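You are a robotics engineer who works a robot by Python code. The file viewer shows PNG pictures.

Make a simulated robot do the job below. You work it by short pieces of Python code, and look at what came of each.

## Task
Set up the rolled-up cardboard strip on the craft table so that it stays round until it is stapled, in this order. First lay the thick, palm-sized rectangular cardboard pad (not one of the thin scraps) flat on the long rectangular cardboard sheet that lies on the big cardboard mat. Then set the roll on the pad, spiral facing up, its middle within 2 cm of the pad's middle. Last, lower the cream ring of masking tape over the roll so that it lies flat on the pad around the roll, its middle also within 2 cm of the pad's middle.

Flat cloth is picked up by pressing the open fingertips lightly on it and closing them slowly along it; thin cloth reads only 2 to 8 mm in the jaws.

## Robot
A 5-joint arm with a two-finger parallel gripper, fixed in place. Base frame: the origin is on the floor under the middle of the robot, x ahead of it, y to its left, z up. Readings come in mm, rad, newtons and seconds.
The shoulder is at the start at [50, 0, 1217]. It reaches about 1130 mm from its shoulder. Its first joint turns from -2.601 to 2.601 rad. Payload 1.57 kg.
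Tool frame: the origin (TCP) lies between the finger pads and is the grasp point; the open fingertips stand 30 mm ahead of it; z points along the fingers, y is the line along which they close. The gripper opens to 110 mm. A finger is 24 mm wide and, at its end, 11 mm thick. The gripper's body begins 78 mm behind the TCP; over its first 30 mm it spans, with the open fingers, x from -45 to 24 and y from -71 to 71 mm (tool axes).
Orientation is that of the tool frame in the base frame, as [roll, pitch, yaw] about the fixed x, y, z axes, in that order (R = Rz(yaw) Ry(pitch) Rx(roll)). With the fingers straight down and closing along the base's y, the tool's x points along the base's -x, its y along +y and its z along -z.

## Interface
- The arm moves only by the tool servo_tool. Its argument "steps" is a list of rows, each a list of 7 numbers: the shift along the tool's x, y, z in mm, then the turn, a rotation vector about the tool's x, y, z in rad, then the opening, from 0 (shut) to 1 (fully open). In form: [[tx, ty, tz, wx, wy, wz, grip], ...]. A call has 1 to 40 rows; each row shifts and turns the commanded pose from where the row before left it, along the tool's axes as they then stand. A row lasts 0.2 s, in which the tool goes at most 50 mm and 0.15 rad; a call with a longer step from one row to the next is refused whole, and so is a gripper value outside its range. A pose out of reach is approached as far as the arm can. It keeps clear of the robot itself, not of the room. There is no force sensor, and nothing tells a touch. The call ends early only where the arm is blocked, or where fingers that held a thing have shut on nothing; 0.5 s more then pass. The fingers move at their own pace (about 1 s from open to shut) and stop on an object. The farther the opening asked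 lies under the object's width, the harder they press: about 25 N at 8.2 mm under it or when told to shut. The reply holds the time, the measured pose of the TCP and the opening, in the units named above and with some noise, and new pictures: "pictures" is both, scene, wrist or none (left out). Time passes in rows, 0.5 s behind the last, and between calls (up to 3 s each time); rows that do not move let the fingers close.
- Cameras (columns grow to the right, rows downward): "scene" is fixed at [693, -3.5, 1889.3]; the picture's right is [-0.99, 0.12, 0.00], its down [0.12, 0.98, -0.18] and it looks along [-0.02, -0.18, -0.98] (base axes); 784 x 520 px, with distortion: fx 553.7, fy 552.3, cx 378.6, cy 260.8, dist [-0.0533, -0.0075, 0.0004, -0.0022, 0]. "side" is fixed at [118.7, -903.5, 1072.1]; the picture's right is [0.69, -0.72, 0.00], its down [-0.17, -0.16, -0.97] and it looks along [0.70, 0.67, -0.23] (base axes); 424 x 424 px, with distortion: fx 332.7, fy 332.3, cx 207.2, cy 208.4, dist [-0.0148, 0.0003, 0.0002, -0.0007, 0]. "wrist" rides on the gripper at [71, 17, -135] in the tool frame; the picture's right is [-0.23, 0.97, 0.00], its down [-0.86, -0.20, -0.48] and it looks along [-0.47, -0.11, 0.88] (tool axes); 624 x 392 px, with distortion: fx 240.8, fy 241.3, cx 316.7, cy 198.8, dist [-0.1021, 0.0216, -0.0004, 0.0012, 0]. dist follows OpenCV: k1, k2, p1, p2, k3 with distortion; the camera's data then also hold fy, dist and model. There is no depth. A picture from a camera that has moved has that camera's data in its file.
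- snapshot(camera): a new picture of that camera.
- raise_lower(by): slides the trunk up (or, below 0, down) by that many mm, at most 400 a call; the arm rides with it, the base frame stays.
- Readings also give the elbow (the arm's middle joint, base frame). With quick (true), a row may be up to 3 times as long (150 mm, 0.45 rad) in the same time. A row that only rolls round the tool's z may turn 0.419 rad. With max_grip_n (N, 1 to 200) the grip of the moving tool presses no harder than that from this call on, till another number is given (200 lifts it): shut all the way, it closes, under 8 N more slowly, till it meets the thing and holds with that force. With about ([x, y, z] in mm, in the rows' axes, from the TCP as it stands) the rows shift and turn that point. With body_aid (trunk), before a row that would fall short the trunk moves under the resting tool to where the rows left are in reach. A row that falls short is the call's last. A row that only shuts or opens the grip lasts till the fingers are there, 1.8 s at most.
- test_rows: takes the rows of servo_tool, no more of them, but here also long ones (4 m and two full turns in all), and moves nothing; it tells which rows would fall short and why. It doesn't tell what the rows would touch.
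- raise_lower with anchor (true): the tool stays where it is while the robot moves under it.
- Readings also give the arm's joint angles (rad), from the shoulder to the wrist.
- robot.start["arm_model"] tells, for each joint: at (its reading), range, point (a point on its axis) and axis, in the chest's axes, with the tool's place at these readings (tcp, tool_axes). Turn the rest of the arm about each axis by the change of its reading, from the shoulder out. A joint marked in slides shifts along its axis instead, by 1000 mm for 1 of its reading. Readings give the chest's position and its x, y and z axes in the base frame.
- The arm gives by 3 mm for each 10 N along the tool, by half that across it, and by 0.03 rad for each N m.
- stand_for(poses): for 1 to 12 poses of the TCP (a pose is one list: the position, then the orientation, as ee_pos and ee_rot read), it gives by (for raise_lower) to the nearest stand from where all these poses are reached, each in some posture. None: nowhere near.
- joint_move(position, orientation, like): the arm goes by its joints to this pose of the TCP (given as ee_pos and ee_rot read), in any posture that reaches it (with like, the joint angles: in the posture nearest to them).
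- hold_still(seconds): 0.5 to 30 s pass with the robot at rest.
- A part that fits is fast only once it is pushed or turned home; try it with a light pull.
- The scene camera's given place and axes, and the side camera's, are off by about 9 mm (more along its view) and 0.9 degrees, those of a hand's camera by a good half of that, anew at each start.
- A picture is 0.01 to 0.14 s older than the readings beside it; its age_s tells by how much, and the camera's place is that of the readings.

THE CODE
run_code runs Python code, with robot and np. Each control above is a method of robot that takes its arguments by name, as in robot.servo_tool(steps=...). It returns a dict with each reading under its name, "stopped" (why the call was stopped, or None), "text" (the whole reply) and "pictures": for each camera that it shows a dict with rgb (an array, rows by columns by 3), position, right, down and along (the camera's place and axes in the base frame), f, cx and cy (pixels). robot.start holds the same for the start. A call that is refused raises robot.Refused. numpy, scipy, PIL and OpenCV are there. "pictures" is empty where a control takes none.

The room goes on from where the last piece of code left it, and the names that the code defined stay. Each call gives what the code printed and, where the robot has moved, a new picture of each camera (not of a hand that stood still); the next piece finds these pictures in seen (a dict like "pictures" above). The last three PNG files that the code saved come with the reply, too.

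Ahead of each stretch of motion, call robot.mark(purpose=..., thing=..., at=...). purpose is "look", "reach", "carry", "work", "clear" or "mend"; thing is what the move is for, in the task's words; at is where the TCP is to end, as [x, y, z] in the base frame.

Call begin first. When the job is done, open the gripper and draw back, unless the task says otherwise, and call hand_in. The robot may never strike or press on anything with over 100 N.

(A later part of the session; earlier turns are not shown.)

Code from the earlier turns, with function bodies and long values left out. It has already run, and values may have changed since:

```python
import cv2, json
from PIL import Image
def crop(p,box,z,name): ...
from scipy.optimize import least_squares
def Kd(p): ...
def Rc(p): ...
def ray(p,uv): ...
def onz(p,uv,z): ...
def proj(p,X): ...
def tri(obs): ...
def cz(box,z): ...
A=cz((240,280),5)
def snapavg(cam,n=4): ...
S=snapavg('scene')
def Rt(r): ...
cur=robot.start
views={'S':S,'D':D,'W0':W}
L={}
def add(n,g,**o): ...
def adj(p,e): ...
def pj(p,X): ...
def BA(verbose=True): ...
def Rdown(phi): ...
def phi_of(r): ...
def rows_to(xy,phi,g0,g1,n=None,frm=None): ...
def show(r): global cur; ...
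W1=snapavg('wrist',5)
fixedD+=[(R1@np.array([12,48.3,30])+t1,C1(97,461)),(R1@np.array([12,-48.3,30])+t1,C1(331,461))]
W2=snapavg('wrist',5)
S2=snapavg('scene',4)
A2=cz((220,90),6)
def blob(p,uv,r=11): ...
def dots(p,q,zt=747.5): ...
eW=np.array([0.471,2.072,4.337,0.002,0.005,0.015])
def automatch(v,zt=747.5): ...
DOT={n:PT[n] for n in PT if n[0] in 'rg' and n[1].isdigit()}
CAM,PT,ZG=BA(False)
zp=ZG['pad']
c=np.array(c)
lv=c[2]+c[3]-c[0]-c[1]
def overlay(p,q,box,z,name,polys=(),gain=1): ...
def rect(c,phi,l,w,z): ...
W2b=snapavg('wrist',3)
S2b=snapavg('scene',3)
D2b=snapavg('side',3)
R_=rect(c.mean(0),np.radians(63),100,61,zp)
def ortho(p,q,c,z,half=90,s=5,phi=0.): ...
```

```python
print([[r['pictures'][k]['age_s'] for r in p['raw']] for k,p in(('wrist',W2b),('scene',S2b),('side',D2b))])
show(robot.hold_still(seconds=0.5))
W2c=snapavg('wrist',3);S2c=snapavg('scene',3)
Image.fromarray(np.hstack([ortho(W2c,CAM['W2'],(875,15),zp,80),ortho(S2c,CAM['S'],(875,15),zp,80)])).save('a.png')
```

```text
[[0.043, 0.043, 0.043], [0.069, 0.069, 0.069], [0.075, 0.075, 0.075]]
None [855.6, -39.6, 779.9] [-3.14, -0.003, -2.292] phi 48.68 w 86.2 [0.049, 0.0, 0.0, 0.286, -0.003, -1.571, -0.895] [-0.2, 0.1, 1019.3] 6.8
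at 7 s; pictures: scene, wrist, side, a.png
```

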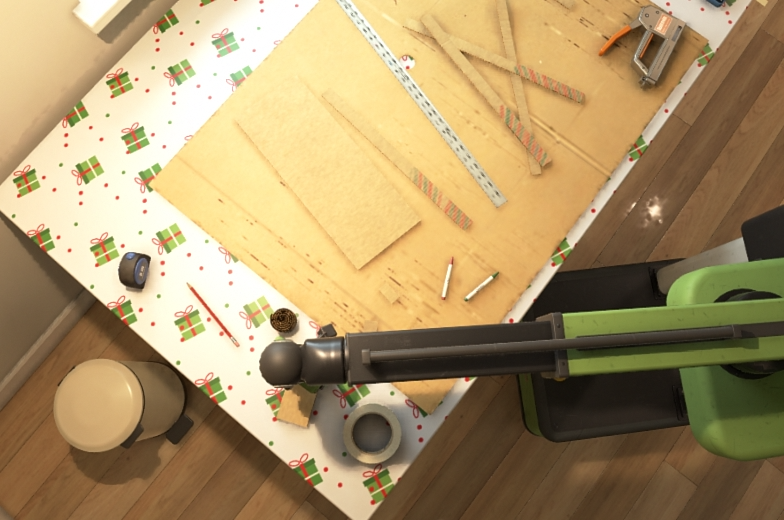

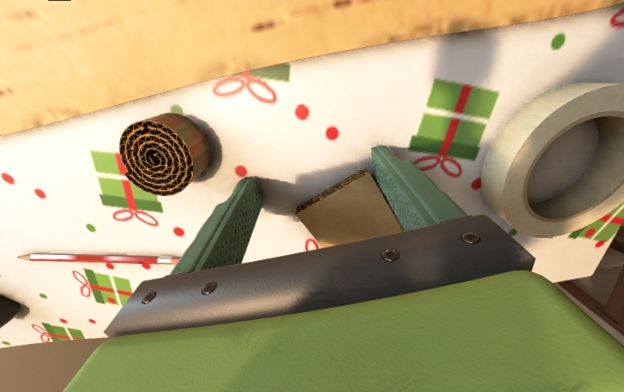

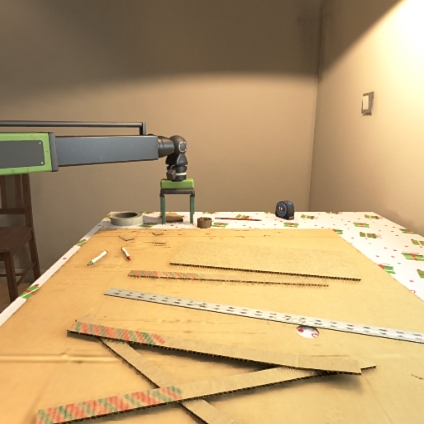

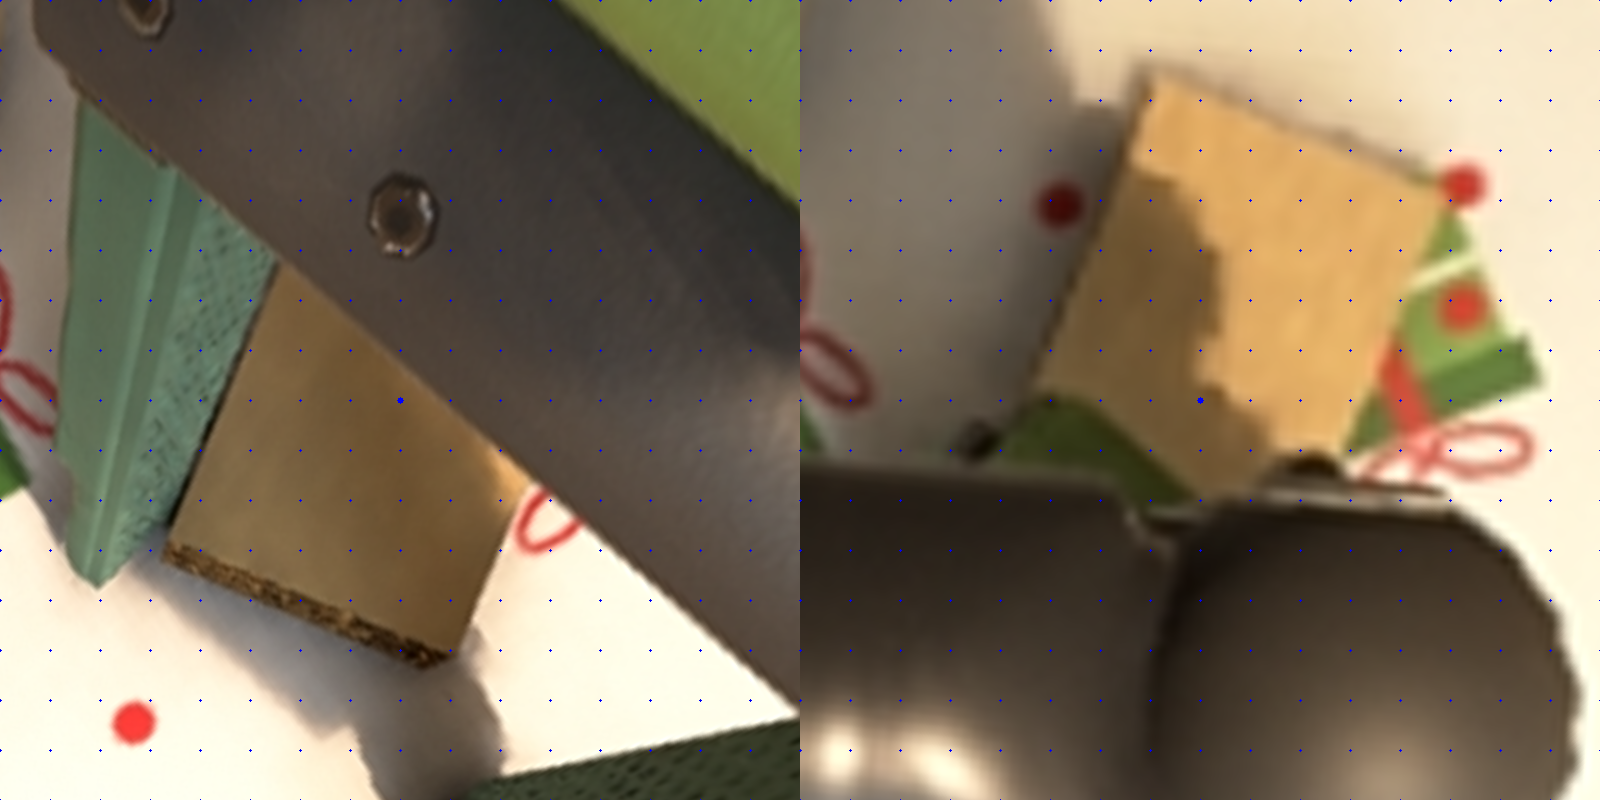

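```python
padc=np.array([876.3,22.3]);phiP=np.radians(68.3)
robot.mark(purpose='mend',thing='thick cardboard pad',at=[876.3,22.3,780.])
rows=rows_to(padc,phiP,86,86,n=5)
show(robot.servo_tool(steps=rows))
show(robot.servo_tool(steps=[[0,0,0,0,0,0,0]],max_grip_n=12))
```

```text
None [876.9, 20.1, 780.4] [3.14, -0.001, -1.955] phi 67.99 w 86.2 [-0.026, 0.0, 0.0, 0.307, -0.002, -1.573, -1.161] [-0.1, 0.1, 1019.2] 8.3
None [877.7, 22.3, 781.3] [3.14, -0.001, -1.953] phi 68.1 w 61.5 [-0.026, 0.0, 0.0, 0.307, 0.0, -1.573, -1.161] [-0.1, 0.1, 1019.3] 10.2
at 10 s; pictures: scene, wrist, side
```

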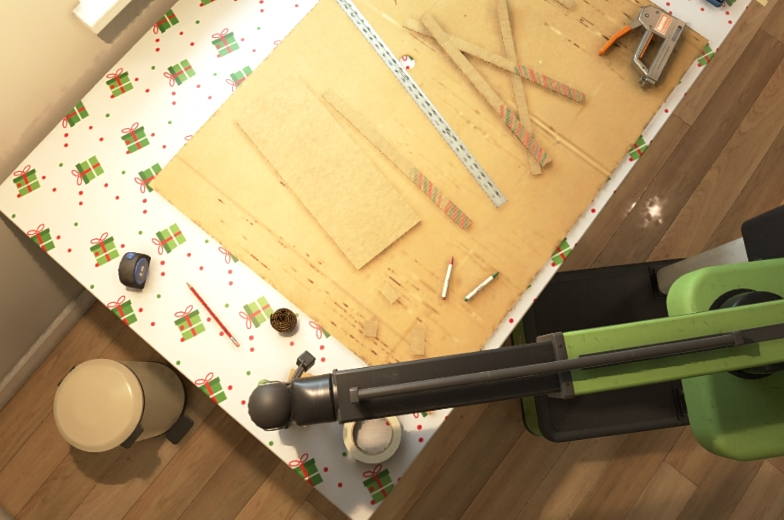

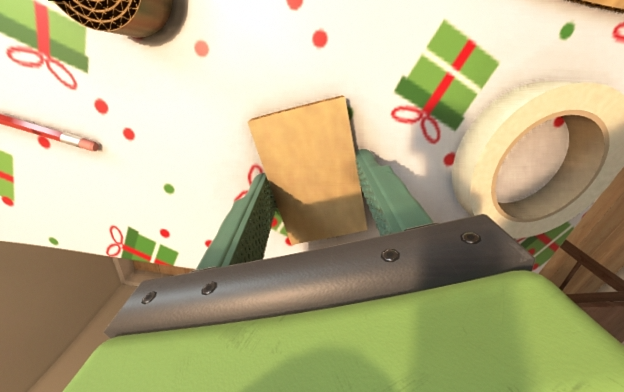

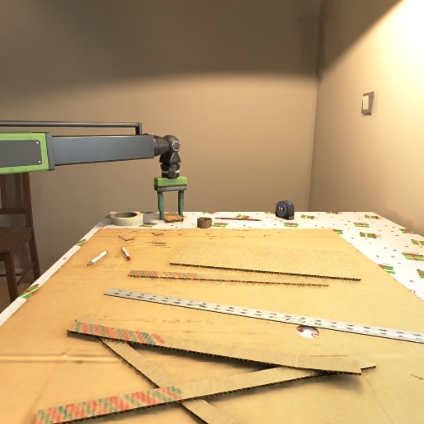

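```python
W3=snapavg('wrist',3);views['W3']=W3;r3=cur
tgt=np.array([755.,-413.]);phiS=np.radians(32.6)
robot.mark(purpose='carry',thing='thick cardboard pad',at=[755.,-413.,789.])
show(robot.raise_lower(by=60))
if 55<cur['gripper_width']<66:
    W4=snapavg('wrist',1);views['W4']=W4;r4=cur
    show(robot.servo_tool(steps=rows_to(tgt,phiS,0,0)))
```

```text
None [876.4, 22.2, 840.3] [3.14, -0.001, -1.953] phi 68.1 w 61.5 [-0.026, 0.0, 0.0, 0.307, -0.002, -1.573, -1.161] [-1.0, 0.7, 1078.4] 11.4
None [756.5, -413.1, 839.4] [-3.14, -0.002, -2.572] phi 32.64 w 61.5 [0.529, 0.0, 0.0, 0.297, -0.002, -1.569, -1.098] [-1.1, 0.7, 1078.5] 15.1
at 15 s; pictures: scene, wrist, side
```

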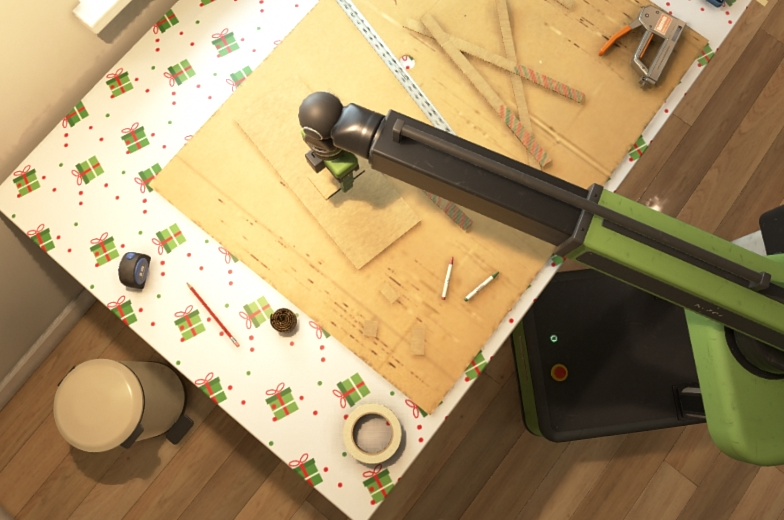

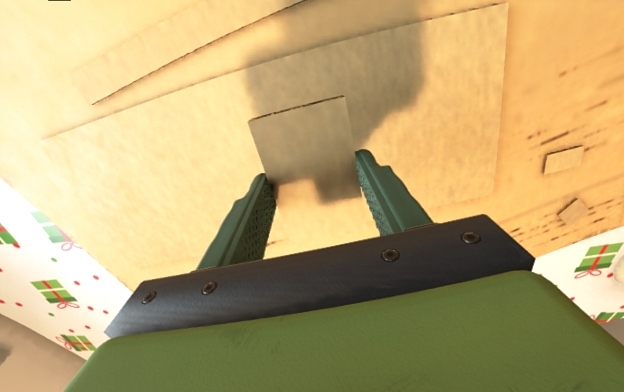

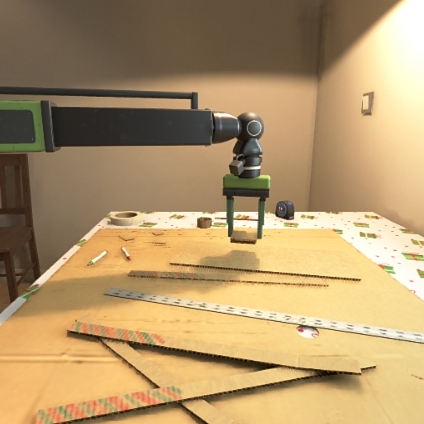

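```python
W5=snapavg('wrist',4);views['W5']=W5;r5=cur;D5=snapavg('side',3)
eW=np.array([0.394,1.752,4.627,0.0003,0.006,0.014])
for v in('W3','W4'): automatch(v,748.2)
q=adj(W5,eW)
for n in('sh1','sh2','sh3'):print(n,pj(q,PT[n]))
crop(W5,(440,0,624,240),5,'a.png')
crop(W5,(20,60,140,170),8,'b.png')
crop(D5,(160,215,370,295),7,'c.png')
```

```text
W3 matched 9
W4 matched 15
sh1 [[491.839 194.292]]
sh2 [[507.732   5.696]]
sh3 [[ 38.554 141.587]]
at 15 s; pictures: a.png, b.png, c.png
```

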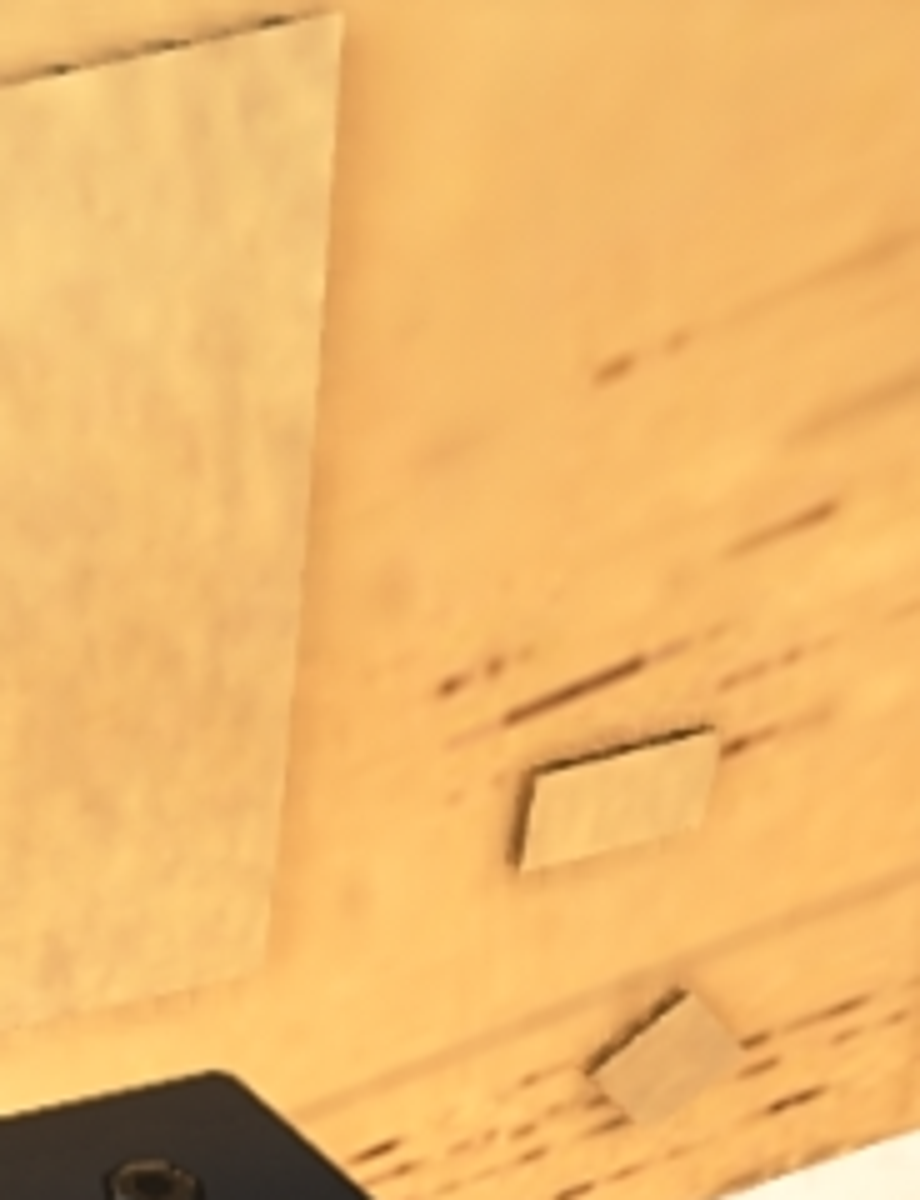

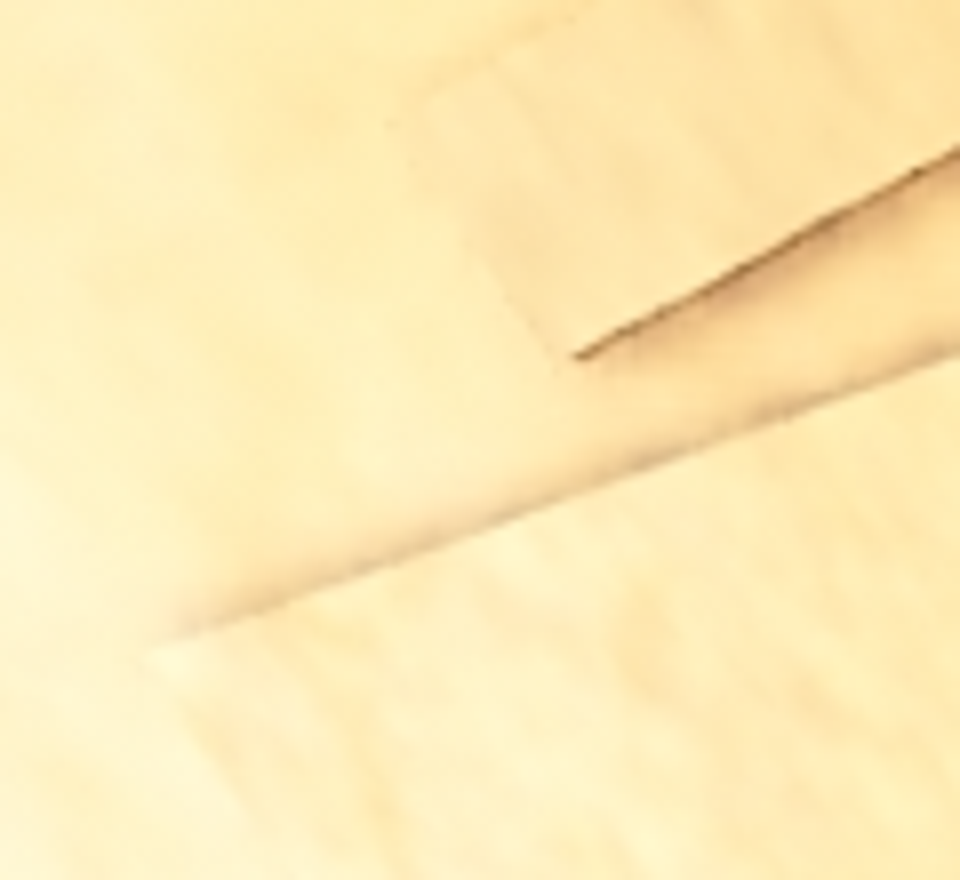

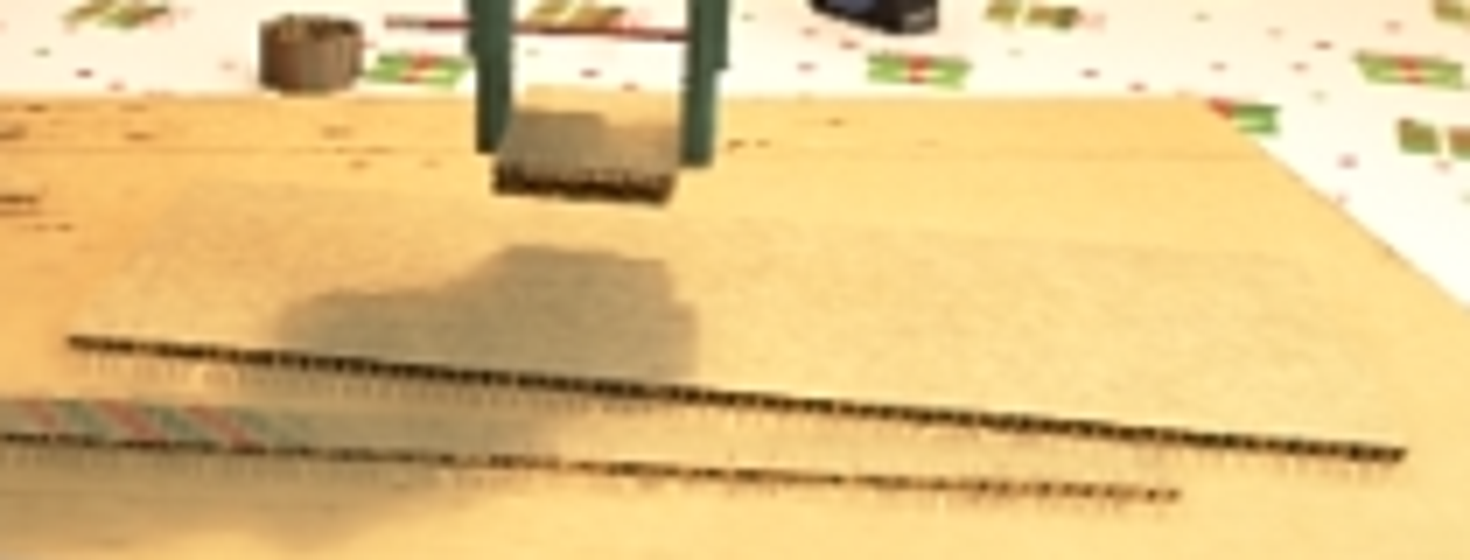

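```python
A5=cz((440,0),5);B5=cz((20,60),8);C5=cz((160,215),7);SS=cz((200,50),4)
add('sh1','sheet',W5=A5(263,970));add('sh2','sheet',W5=A5(344,11),D=C5(68,336));add('sh3','sheet',W5=B5(143,651),D=C5(1407,448))
add('m1','mat',W5=A5(452,686),S=SS(757,877));add('m2','mat',W5=A5(614,370),S=SS(864,844));add('m3','mat',W5=A5(793,1100),S=A(670,363))
add('st3',None,W5=B5(570,357),S=SS(487,181))
fixedD+=[(Rt(r5)@np.array([12,36,30])+r5['ee_pos'],C5(488,153)),(Rt(r5)@np.array([12,-36,30])+r5['ee_pos'],C5(697,166))]
automatch('W5',748.2)
CAM,PT,ZG=BA(False)
print({k:PT[k] for k in('sh1','sh2','sh3','rolltop','ringtop','st3')})
```

```text
W5 matched 1
cost 635.4837028912787 n 219
[[-11.417  -8.827  14.62    0.009  -0.008  -0.01 ]
 [-10.48   -4.908  -1.834  -0.006  -0.001   0.   ]
 [  1.811   2.102  -0.271   0.001   0.005   0.018]
 [ -5.011   1.124  -0.134  -0.      0.      0.   ]
 [  2.043  -0.273  -0.446   0.      0.001   0.001]
 [  1.995  -0.659  -1.207   0.001   0.002  -0.   ]
 [  1.667   0.633  -3.35   -0.      0.001   0.   ]
 [  1.49    1.001   0.24   -0.001   0.      0.002]
 [  0.186  -1.764   3.108   0.001  -0.001  -0.003]]
{'mat': (np.float64(738.0), np.float64(3.6)), 'pad': (np.float64(765.2), np.float64(1.1)), 'sheet': (np.float64(759.8), np.float64(1.2)), 'tab': (np.float64(756.8), np.float64(1.1))}
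mat1 [617.7  83.9 738.2] [1.  1.2 3.6] {'S': 0.4, 'W0': 9.4, 'D': 5.3, 'W1': 8.6}
mat2 [1161.5 -461.5  738. ] [1.9 1.9 3.6] {'S': 0.2, 'W0': 9.3, 'D': 3.9}
sh1 [ 730.8 -223.4  759.8] [1.  1.1 1.2] {'S': 1.8, 'W0': 0.4, 'W5': 0.4}
sh2 [ 589.3 -313.3  759.7] [1.3 1.  1.2] {'S': 1.9, 'D': 1.3, 'W5': 0.8}
sh3 [ 821.  -677.2  759.9] [1.8 1.5 1.2] {'S': 2.2, 'D': 0.2, 'W5': 0.9}
hole [ 570.7 -669.5  756.6] [2.1 1.8 1.1] {'S': 2.0, 'D': 3.1}
d17 [1152.5 -681.3  756.7] [2.4 2.3 1.1] {'S': 1.3, 'W5': 1.7}
m1 [ 665.7 -204.8  738. ] [1.  3.5 3.6] {'W5': 0.6, 'S': 6.3}
m2 [ 605.  -215.6  738. ] [1.5 3.4 3.6] {'W5': 0.6, 'S': 6.5}
m3 [717.7 -30.4 738. ] [1.1 6.2 3.6] {'W5': 1.0, 'S': 9.9}
st3 [ 742.7 -560.3  828.5] [27.6 61.8 71.4] {'W5': 0.3, 'S': 13.7}
tips [[0.6, -1.0], [-5.1, 0.7], [-3.3, 2.1], [0.6, -0.3], [0.2, -1.1], [-4.6, 0.2], [-3.3, 2.0]]
{'sh1': array([ 730.807, -223.353,  759.811]), 'sh2': array([ 589.344, -313.263,  759.698]), 'sh3': array([ 821.046, -677.223,  759.893]), 'rolltop': array([ 886.824, -132.274,  781.601]), 'ringtop': array([734.641, 103.731, 778.492]), 'st3': array([ 742.709, -560.289,  828.547])}
at 15 s; pictures: none, as the robot has not moved
```

```python
for n in('m1','m2','m3','st3'): del L[n]
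CAM,PT,ZG=BA(False)
print({k:PT[k] for k in('sh1','sh2','sh3','rolltop','ringtop')})
```

```text
cost 75.67927373383995 n 212
[[-3.713 -1.861 11.13   0.016 -0.018 -0.012]
 [-5.434 -1.325 -3.777 -0.006 -0.003 -0.006]
 [ 0.47   1.646  4.417  0.     0.005  0.014]
 [-0.177  0.261 -0.365  0.    -0.     0.   ]
 [ 0.754  0.273 -0.669 -0.     0.     0.   ]
 [ 0.232 -1.168  0.715  0.001  0.001 -0.   ]
 [-0.506 -0.193 -1.598  0.     0.    -0.001]
 [-0.364  0.428  1.259 -0.001 -0.001  0.   ]
 [ 0.117  0.085  0.073 -0.    -0.     0.   ]]
{'mat': (np.float64(751.6), np.float64(0.9)), 'pad': (np.float64(758.6), np.float64(0.8)), 'sheet': (np.float64(757.0), np.float64(0.8)), 'tab': (np.float64(748.1), np.float64(0.6))}
mat2 [1165.9 -460.1  751.7] [1.3 1.2 0.9] {'S': 0.5, 'W0': 2.1, 'D': 0.5}
tips [[0.5, -1.4], [-1.1, -0.0], [0.5, 2.3], [0.7, 0.1], [0.4, -1.4], [-1.0, -0.5], [0.0, 2.1]]
{'sh1': array([ 733.938, -221.841,  756.973]), 'sh2': array([ 591.243, -313.25 ,  757.   ]), 'sh3': array([ 825.818, -680.491,  757.056]), 'rolltop': array([ 891.904, -133.594,  775.785]), 'ringtop': array([737.586, 104.15 , 771.972])}
at 15 s; pictures: none, as the robot has not moved
```

```python
show(robot.raise_lower(by=-51.0))
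robot.mark(purpose='clear',thing='thick cardboard pad',at=[756.,-413.,850.])
show(robot.servo_tool(steps=[[0,0,0,0,0,0,82/110]]))
W6=snapavg('wrist',1);r6=cur
show(robot.raise_lower(by=60))
eW=np.array([0.47,1.646,4.417,0.0003,0.005,0.014])
Image.fromarray(np.hstack([ortho(W2c,CAM['W2'],(892,-134),775.8,40,7),ortho(W1,CAM['W1'],(892,-134),775.8,40,7),ortho(W4,CAM['W4'],(892,-134),775.8,40,7)])).save('a.png')
Image.fromarray(np.vstack([np.hstack([ortho(views[v],CAM[v],(737.5,104),772,70,5) for v in vs]) for vs in(('W1','W2'),('W3','W4'))])).save('b.png')
```

```text
None [756.0, -413.7, 789.7] [-3.139, 0.0, -2.574] phi 32.52 w 61.5 [0.529, 0.0, 0.0, 0.298, -0.002, -1.571, -1.096] [-1.6, 0.9, 1027.1] 16.2
None [756.0, -410.8, 788.7] [-3.14, 0.002, -2.574] phi 32.52 w 82.2 [0.529, 0.0, 0.0, 0.298, 0.0, -1.571, -1.096] [-1.2, 0.7, 1027.1] 16.7
None [755.5, -413.7, 850.2] [-3.139, 0.002, -2.574] phi 32.52 w 82.3 [0.529, 0.0, 0.0, 0.297, -0.002, -1.569, -1.096] [-1.0, -1.0, 1087.7] 17.9
at 18 s; pictures: scene, wrist, side, a.png, b.png
```

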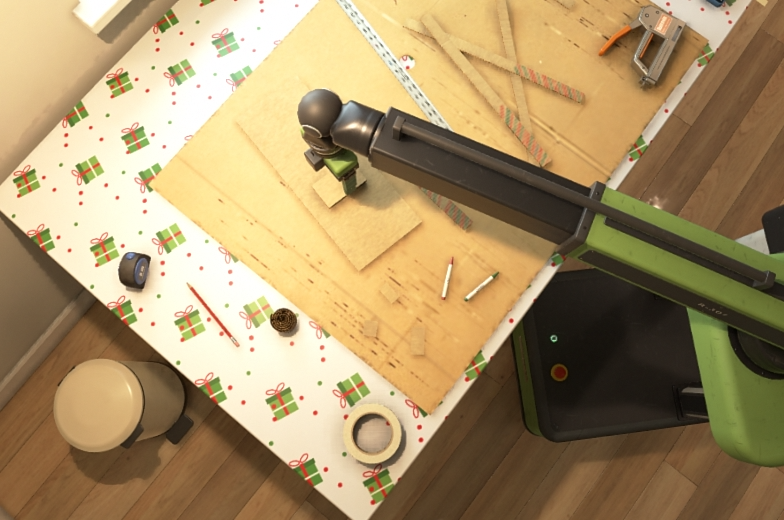

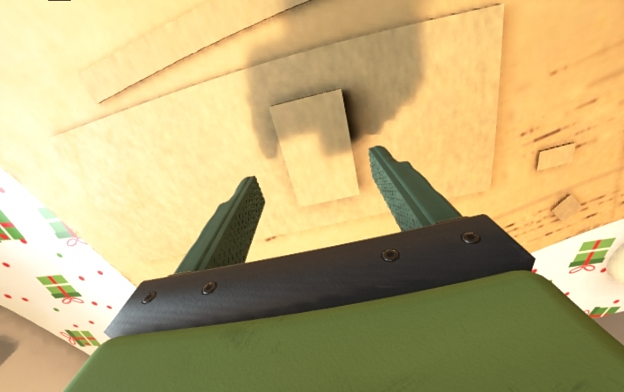

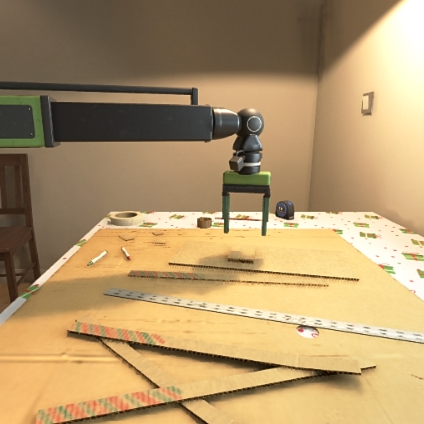

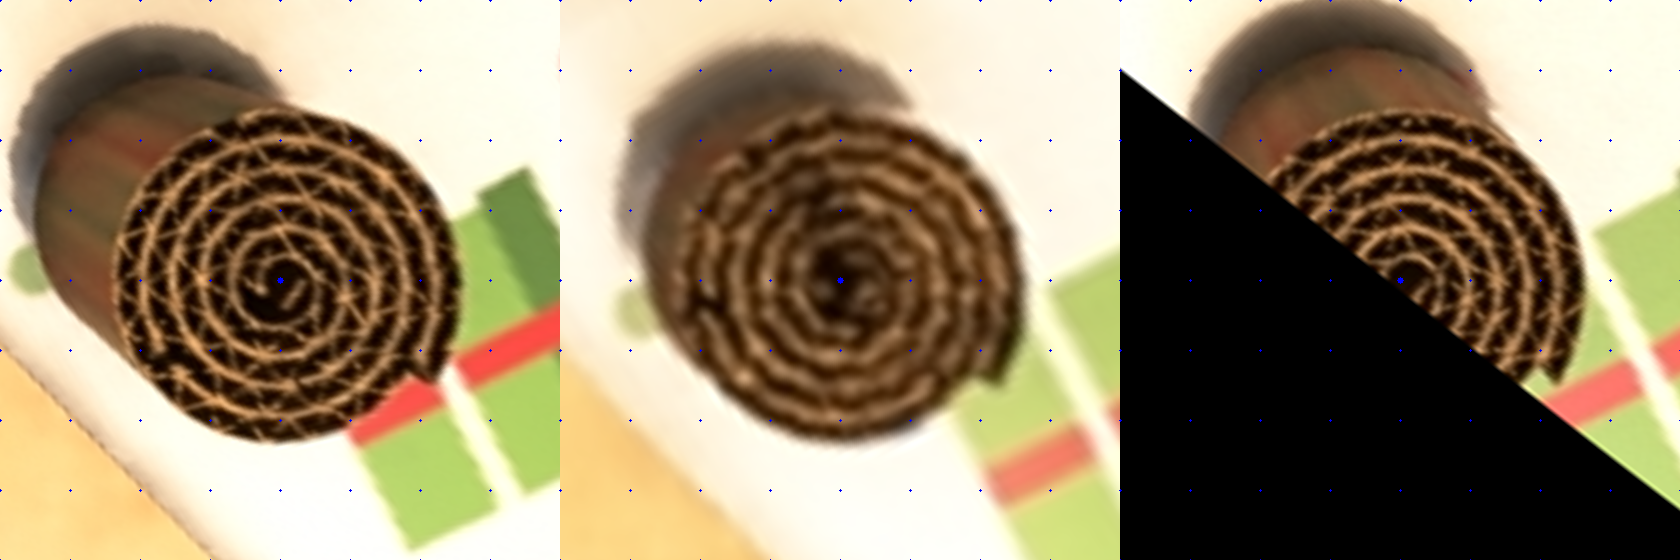

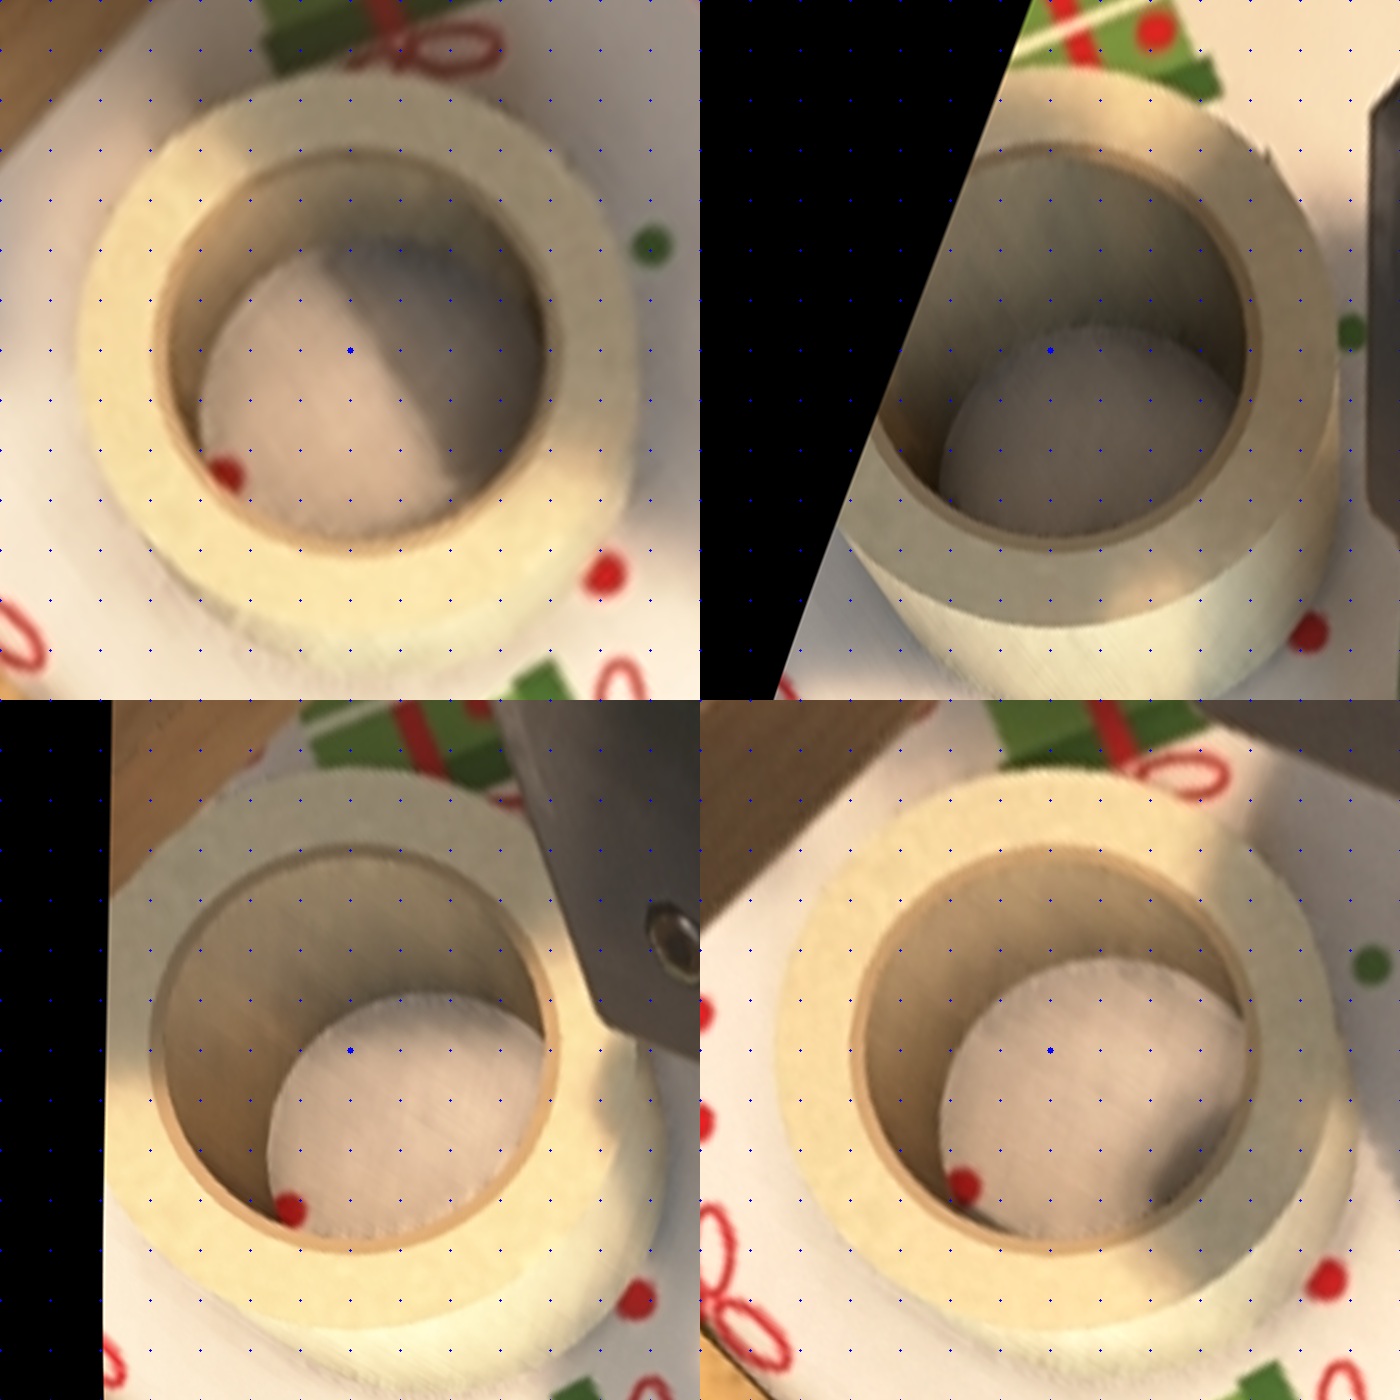

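```python
W7=snapavg('wrist',3);views['W7']=W7;r7=cur
rollc=np.array([892.8,-133.5]);phiR=np.radians(5)
robot.mark(purpose='reach',thing='rolled-up cardboard strip',at=[892.8,-133.5,786.])
show(robot.servo_tool(steps=rows_to(rollc,phiR,82,82)))
W8=snapavg('wrist',1);views['W8']=W8;r8=cur
q=adj(W8,eW);o=ortho(W8,q,rollc,775.8,40,2);dark=o.sum(2)<200;yy,xx=np.nonzero(dark);off=np.array([xx.mean()/2-40,40-yy.mean()/2]);print(off,dark.sum())
if np.linalg.norm(off)<6:
    show(robot.raise_lower(by=-63))
Image.fromarray(np.hstack([ortho(W7,adj(W7,eW),(756,-413),767.5,80),ortho(snapavg('scene',3),CAM['S'],(756,-413),767.5,80)])).save('a.png')
```

```text
None [892.9, -131.6, 849.6] [-3.139, -0.002, -3.054] phi 5.02 w 82.3 [0.155, 0.0, 0.0, 0.333, -0.002, -1.571, -0.243] [-0.9, -1.0, 1087.5] 20.7
[-6.251  2.116] 6716
at 21 s; pictures: scene, wrist, side, a.png
```

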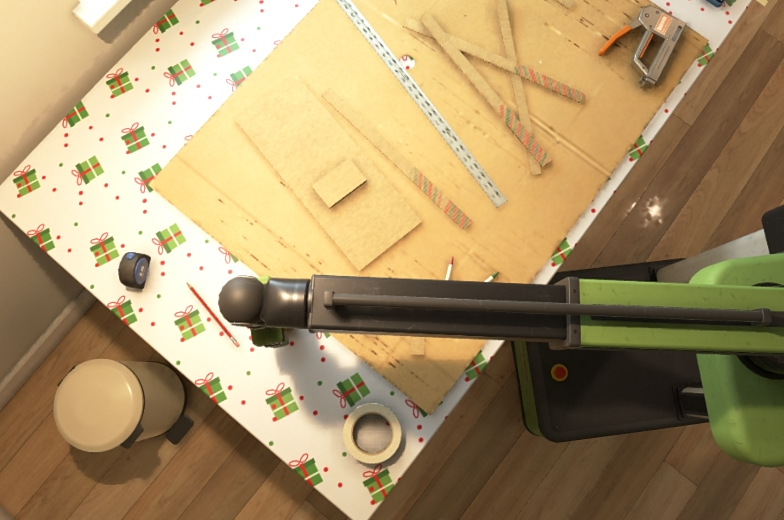

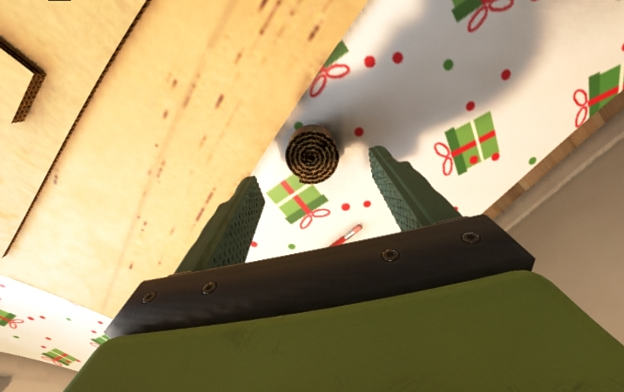

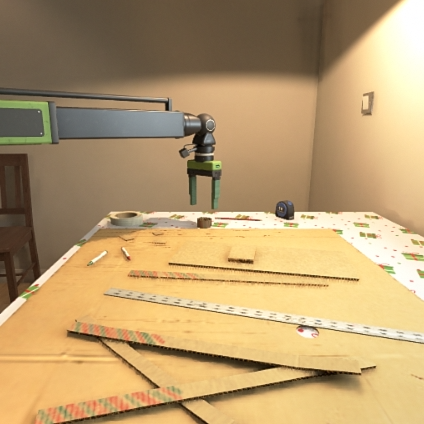

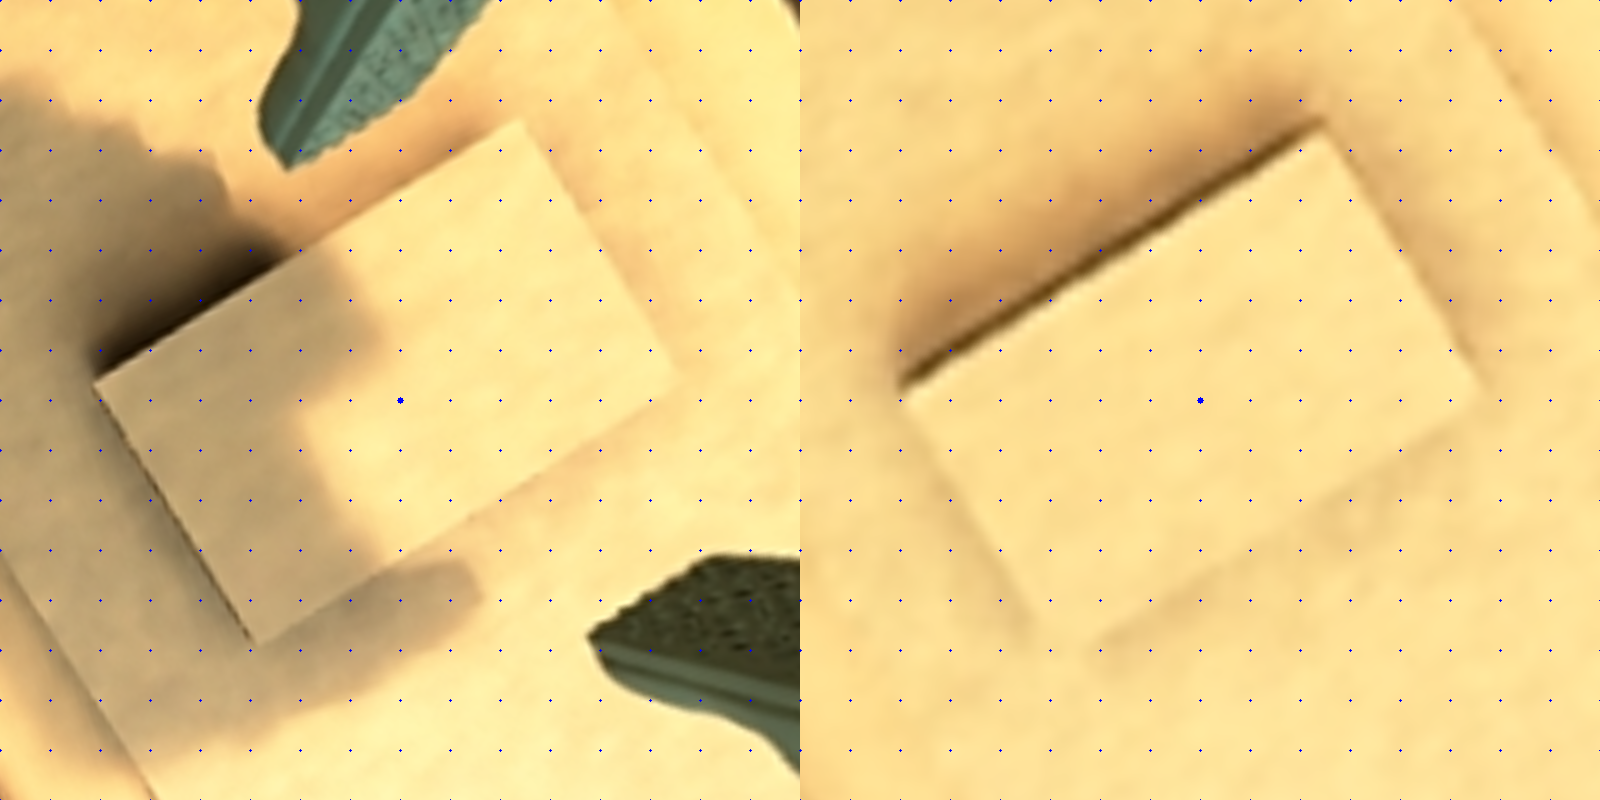

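```python
S8=snapavg('scene',3)
Image.fromarray(ortho(W8,adj(W8,eW),rollc,775.8,50,7)).save('a.png')
Image.fromarray(np.hstack([ortho(S,CAM['S'],(780,-450),757,260,1.5),ortho(S8,CAM['S'],(780,-450),757,260,1.5)])).save('b.png')
```

```text
at 21 s; pictures: a.png, b.png
```

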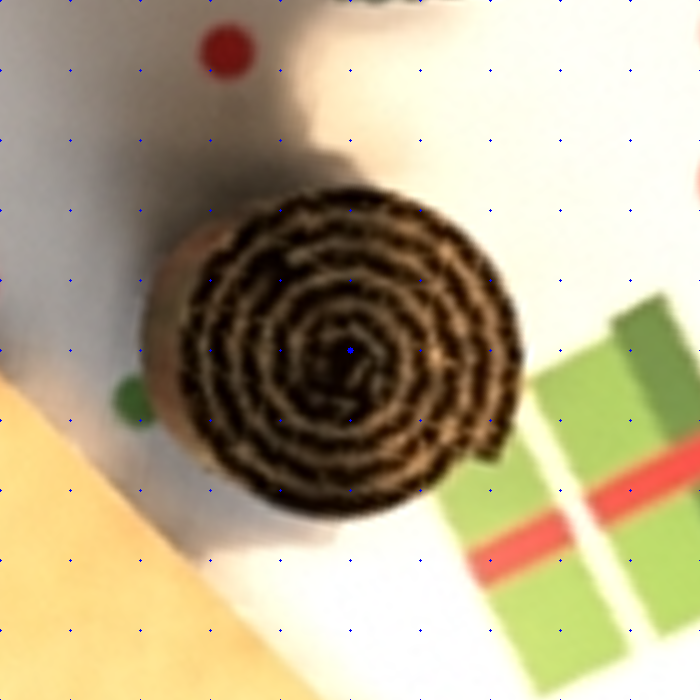

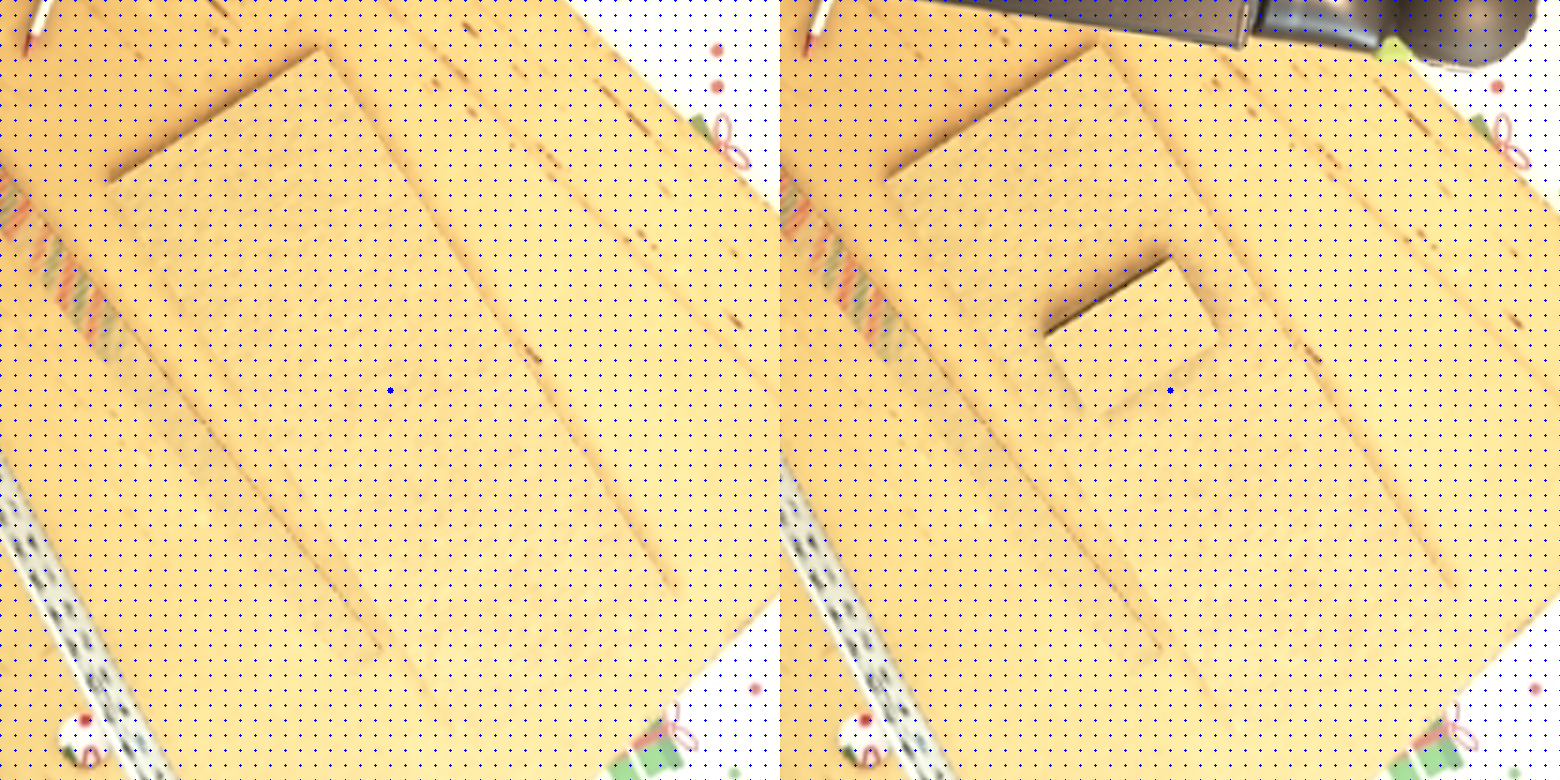

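```python
show(robot.raise_lower(by=-62))
W9=snapavg('wrist',2);views['W9']=W9;r9=cur
Image.fromarray(ortho(W9,adj(W9,eW),rollc,775.8,50,7)).save('a.png')
ims=[np.array(Image.fromarray(w['rgb']).crop((235,80,385,255)).resize((600,700),Image.BICUBIC)) for w in(W3,W5,W6)]
Image.fromarray(np.hstack(ims)).save('b.png')
```

```text
None [892.1, -131.5, 787.5] [-3.139, 0.0, -3.054] phi 5.02 w 82.3 [0.155, 0.0, 0.0, 0.333, -0.002, -1.571, -0.243] [-0.3, -0.8, 1026.0] 21.9
at 22 s; pictures: scene, wrist, side, a.png, b.png
```

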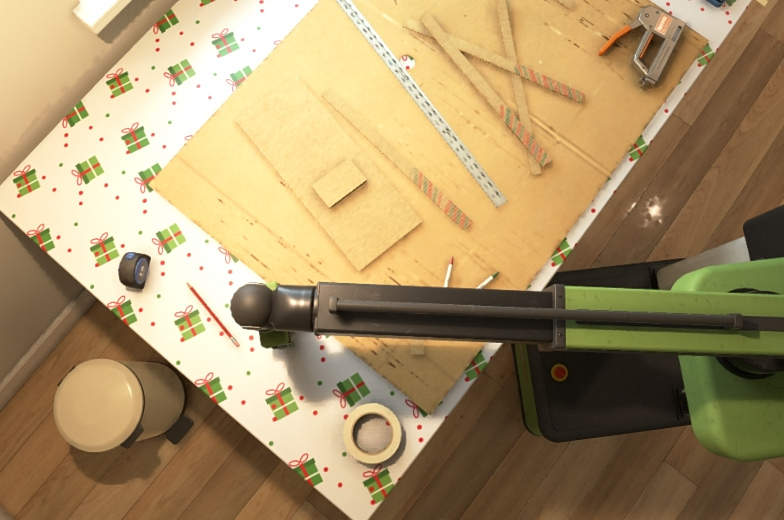

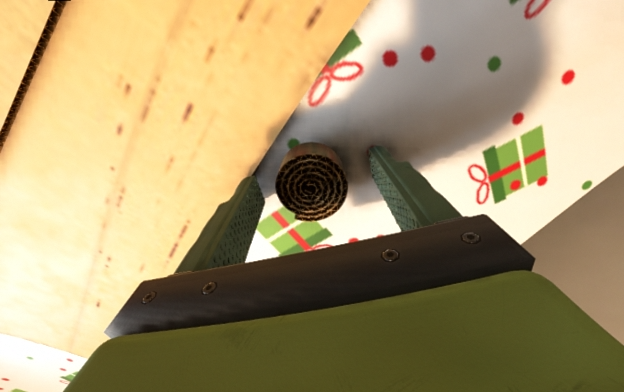

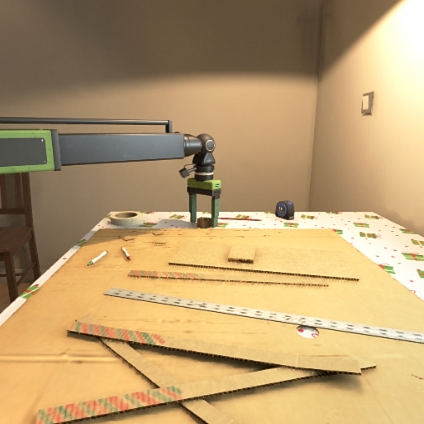

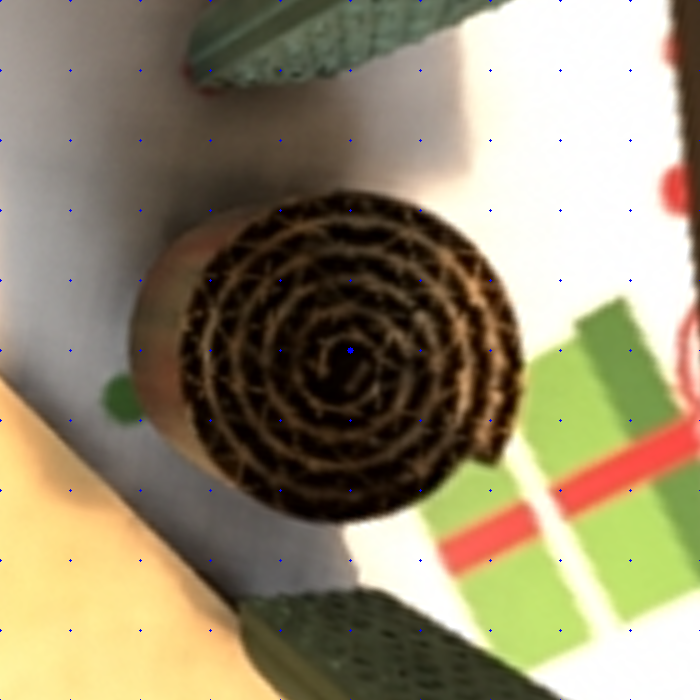

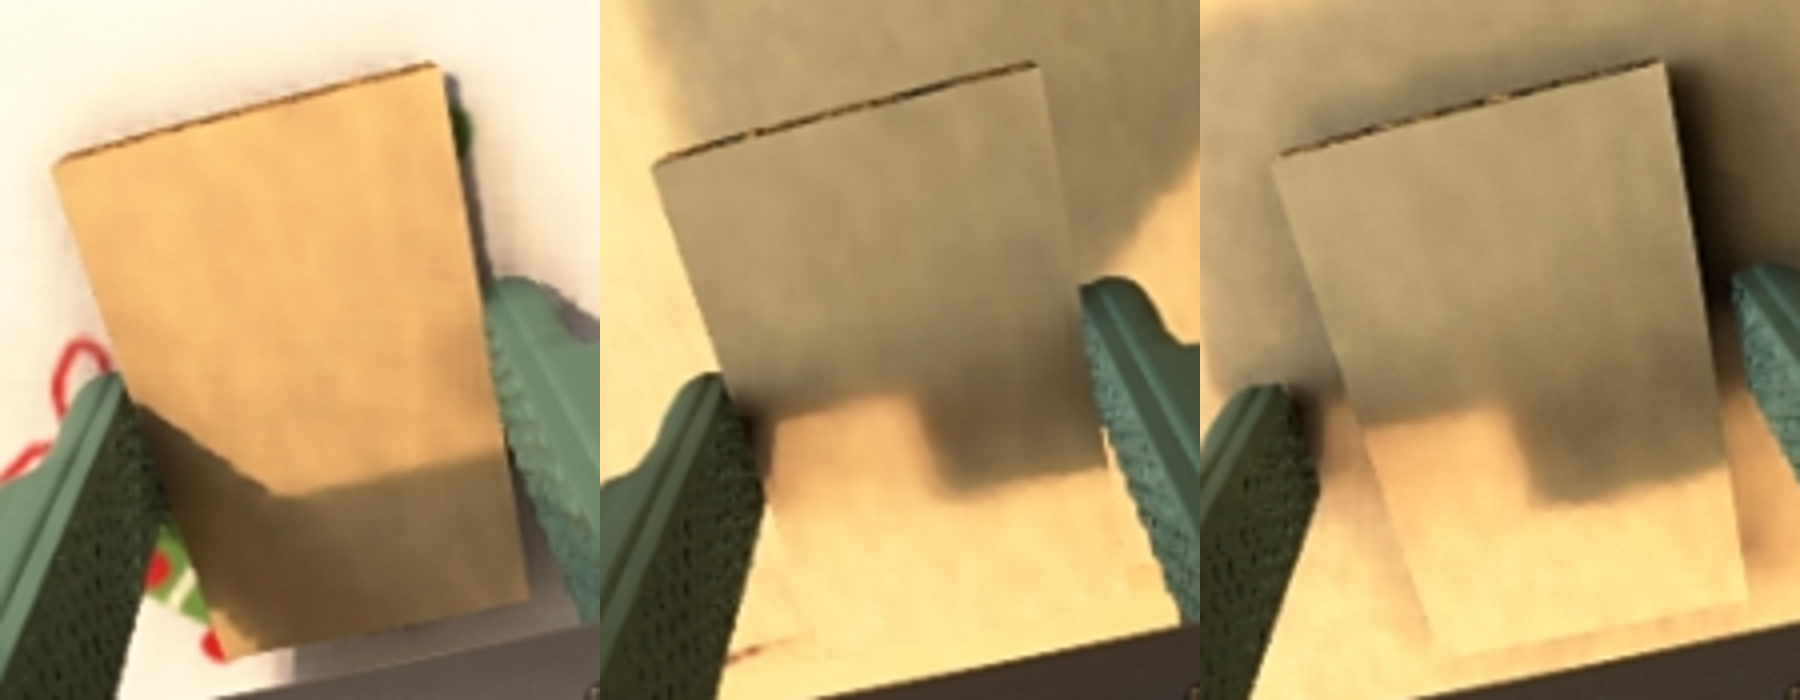

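```python
show(robot.servo_tool(steps=[[0,0,0,0,0,0,0]],max_grip_n=9))
W10=snapavg('wrist',2);r10=cur
Z=cz((235,80),4)
def padfit(uvs,q=None):
    q=CAM['T']
    def f(x): return (pj(q,np.array(rect(x[:2],x[3],99.6,61.3,x[2]))[[3,2,1,0]][:len(uvs)])-np.array(uvs)).ravel()
    s=least_squares(f,[0,0,20,0]);return s.x.round(3),s.fun.round(2)
print(padfit([Z(53,168),Z(440,67),Z(529,598),Z(229,662)]))
print(padfit([Z(72,163),Z(467,63),Z(547,600),Z(243,663)]))
# register the new views and the placed pad's corners
def o2uv(q,c,z,half,s,x,y): return tuple(pj(q,np.array([c[0]+x/s-half,c[1]+half-y/s,z]))[0])
q7=adj(W7,eW)
for n,a,b in[('p1',(94,385),(101,394)),('p2',(521,117),(524,127)),('p3',(681,377),(686,388)),('p4',(257,646),None)]:
    add(n,'pad2',W7=o2uv(q7,(756,-413),767.5,80,5,*a))
    if b: add(n,'pad2',S=o2uv(CAM['S'],(756,-413),767.5,80,5,*b))
crop(W8,(0,20,70,140),8,'a.png');D9=snapavg('side',3);crop(D9,(215,235,270,275),16,'b.png')
```

```text
None [891.9, -131.5, 787.7] [-3.139, 0.0, -3.054] phi 5.02 w 46.9 [0.155, 0.0, 0.0, 0.333, -0.002, -1.571, -0.243] [-0.3, -0.8, 1026.1] 24.8
(array([-0.268,  0.246, 21.032,  0.004]), array([-0.23, -0.13, -0.1 ,  0.24,  0.35,  0.44,  0.06, -0.61]))
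(array([-0.226,  3.706, 19.361,  0.01 ]), array([-0.09, -0.27, -0.26,  0.24,  0.32,  0.5 ,  0.13, -0.48]))
at 25 s; pictures: scene, wrist, side, a.png, b.png
```

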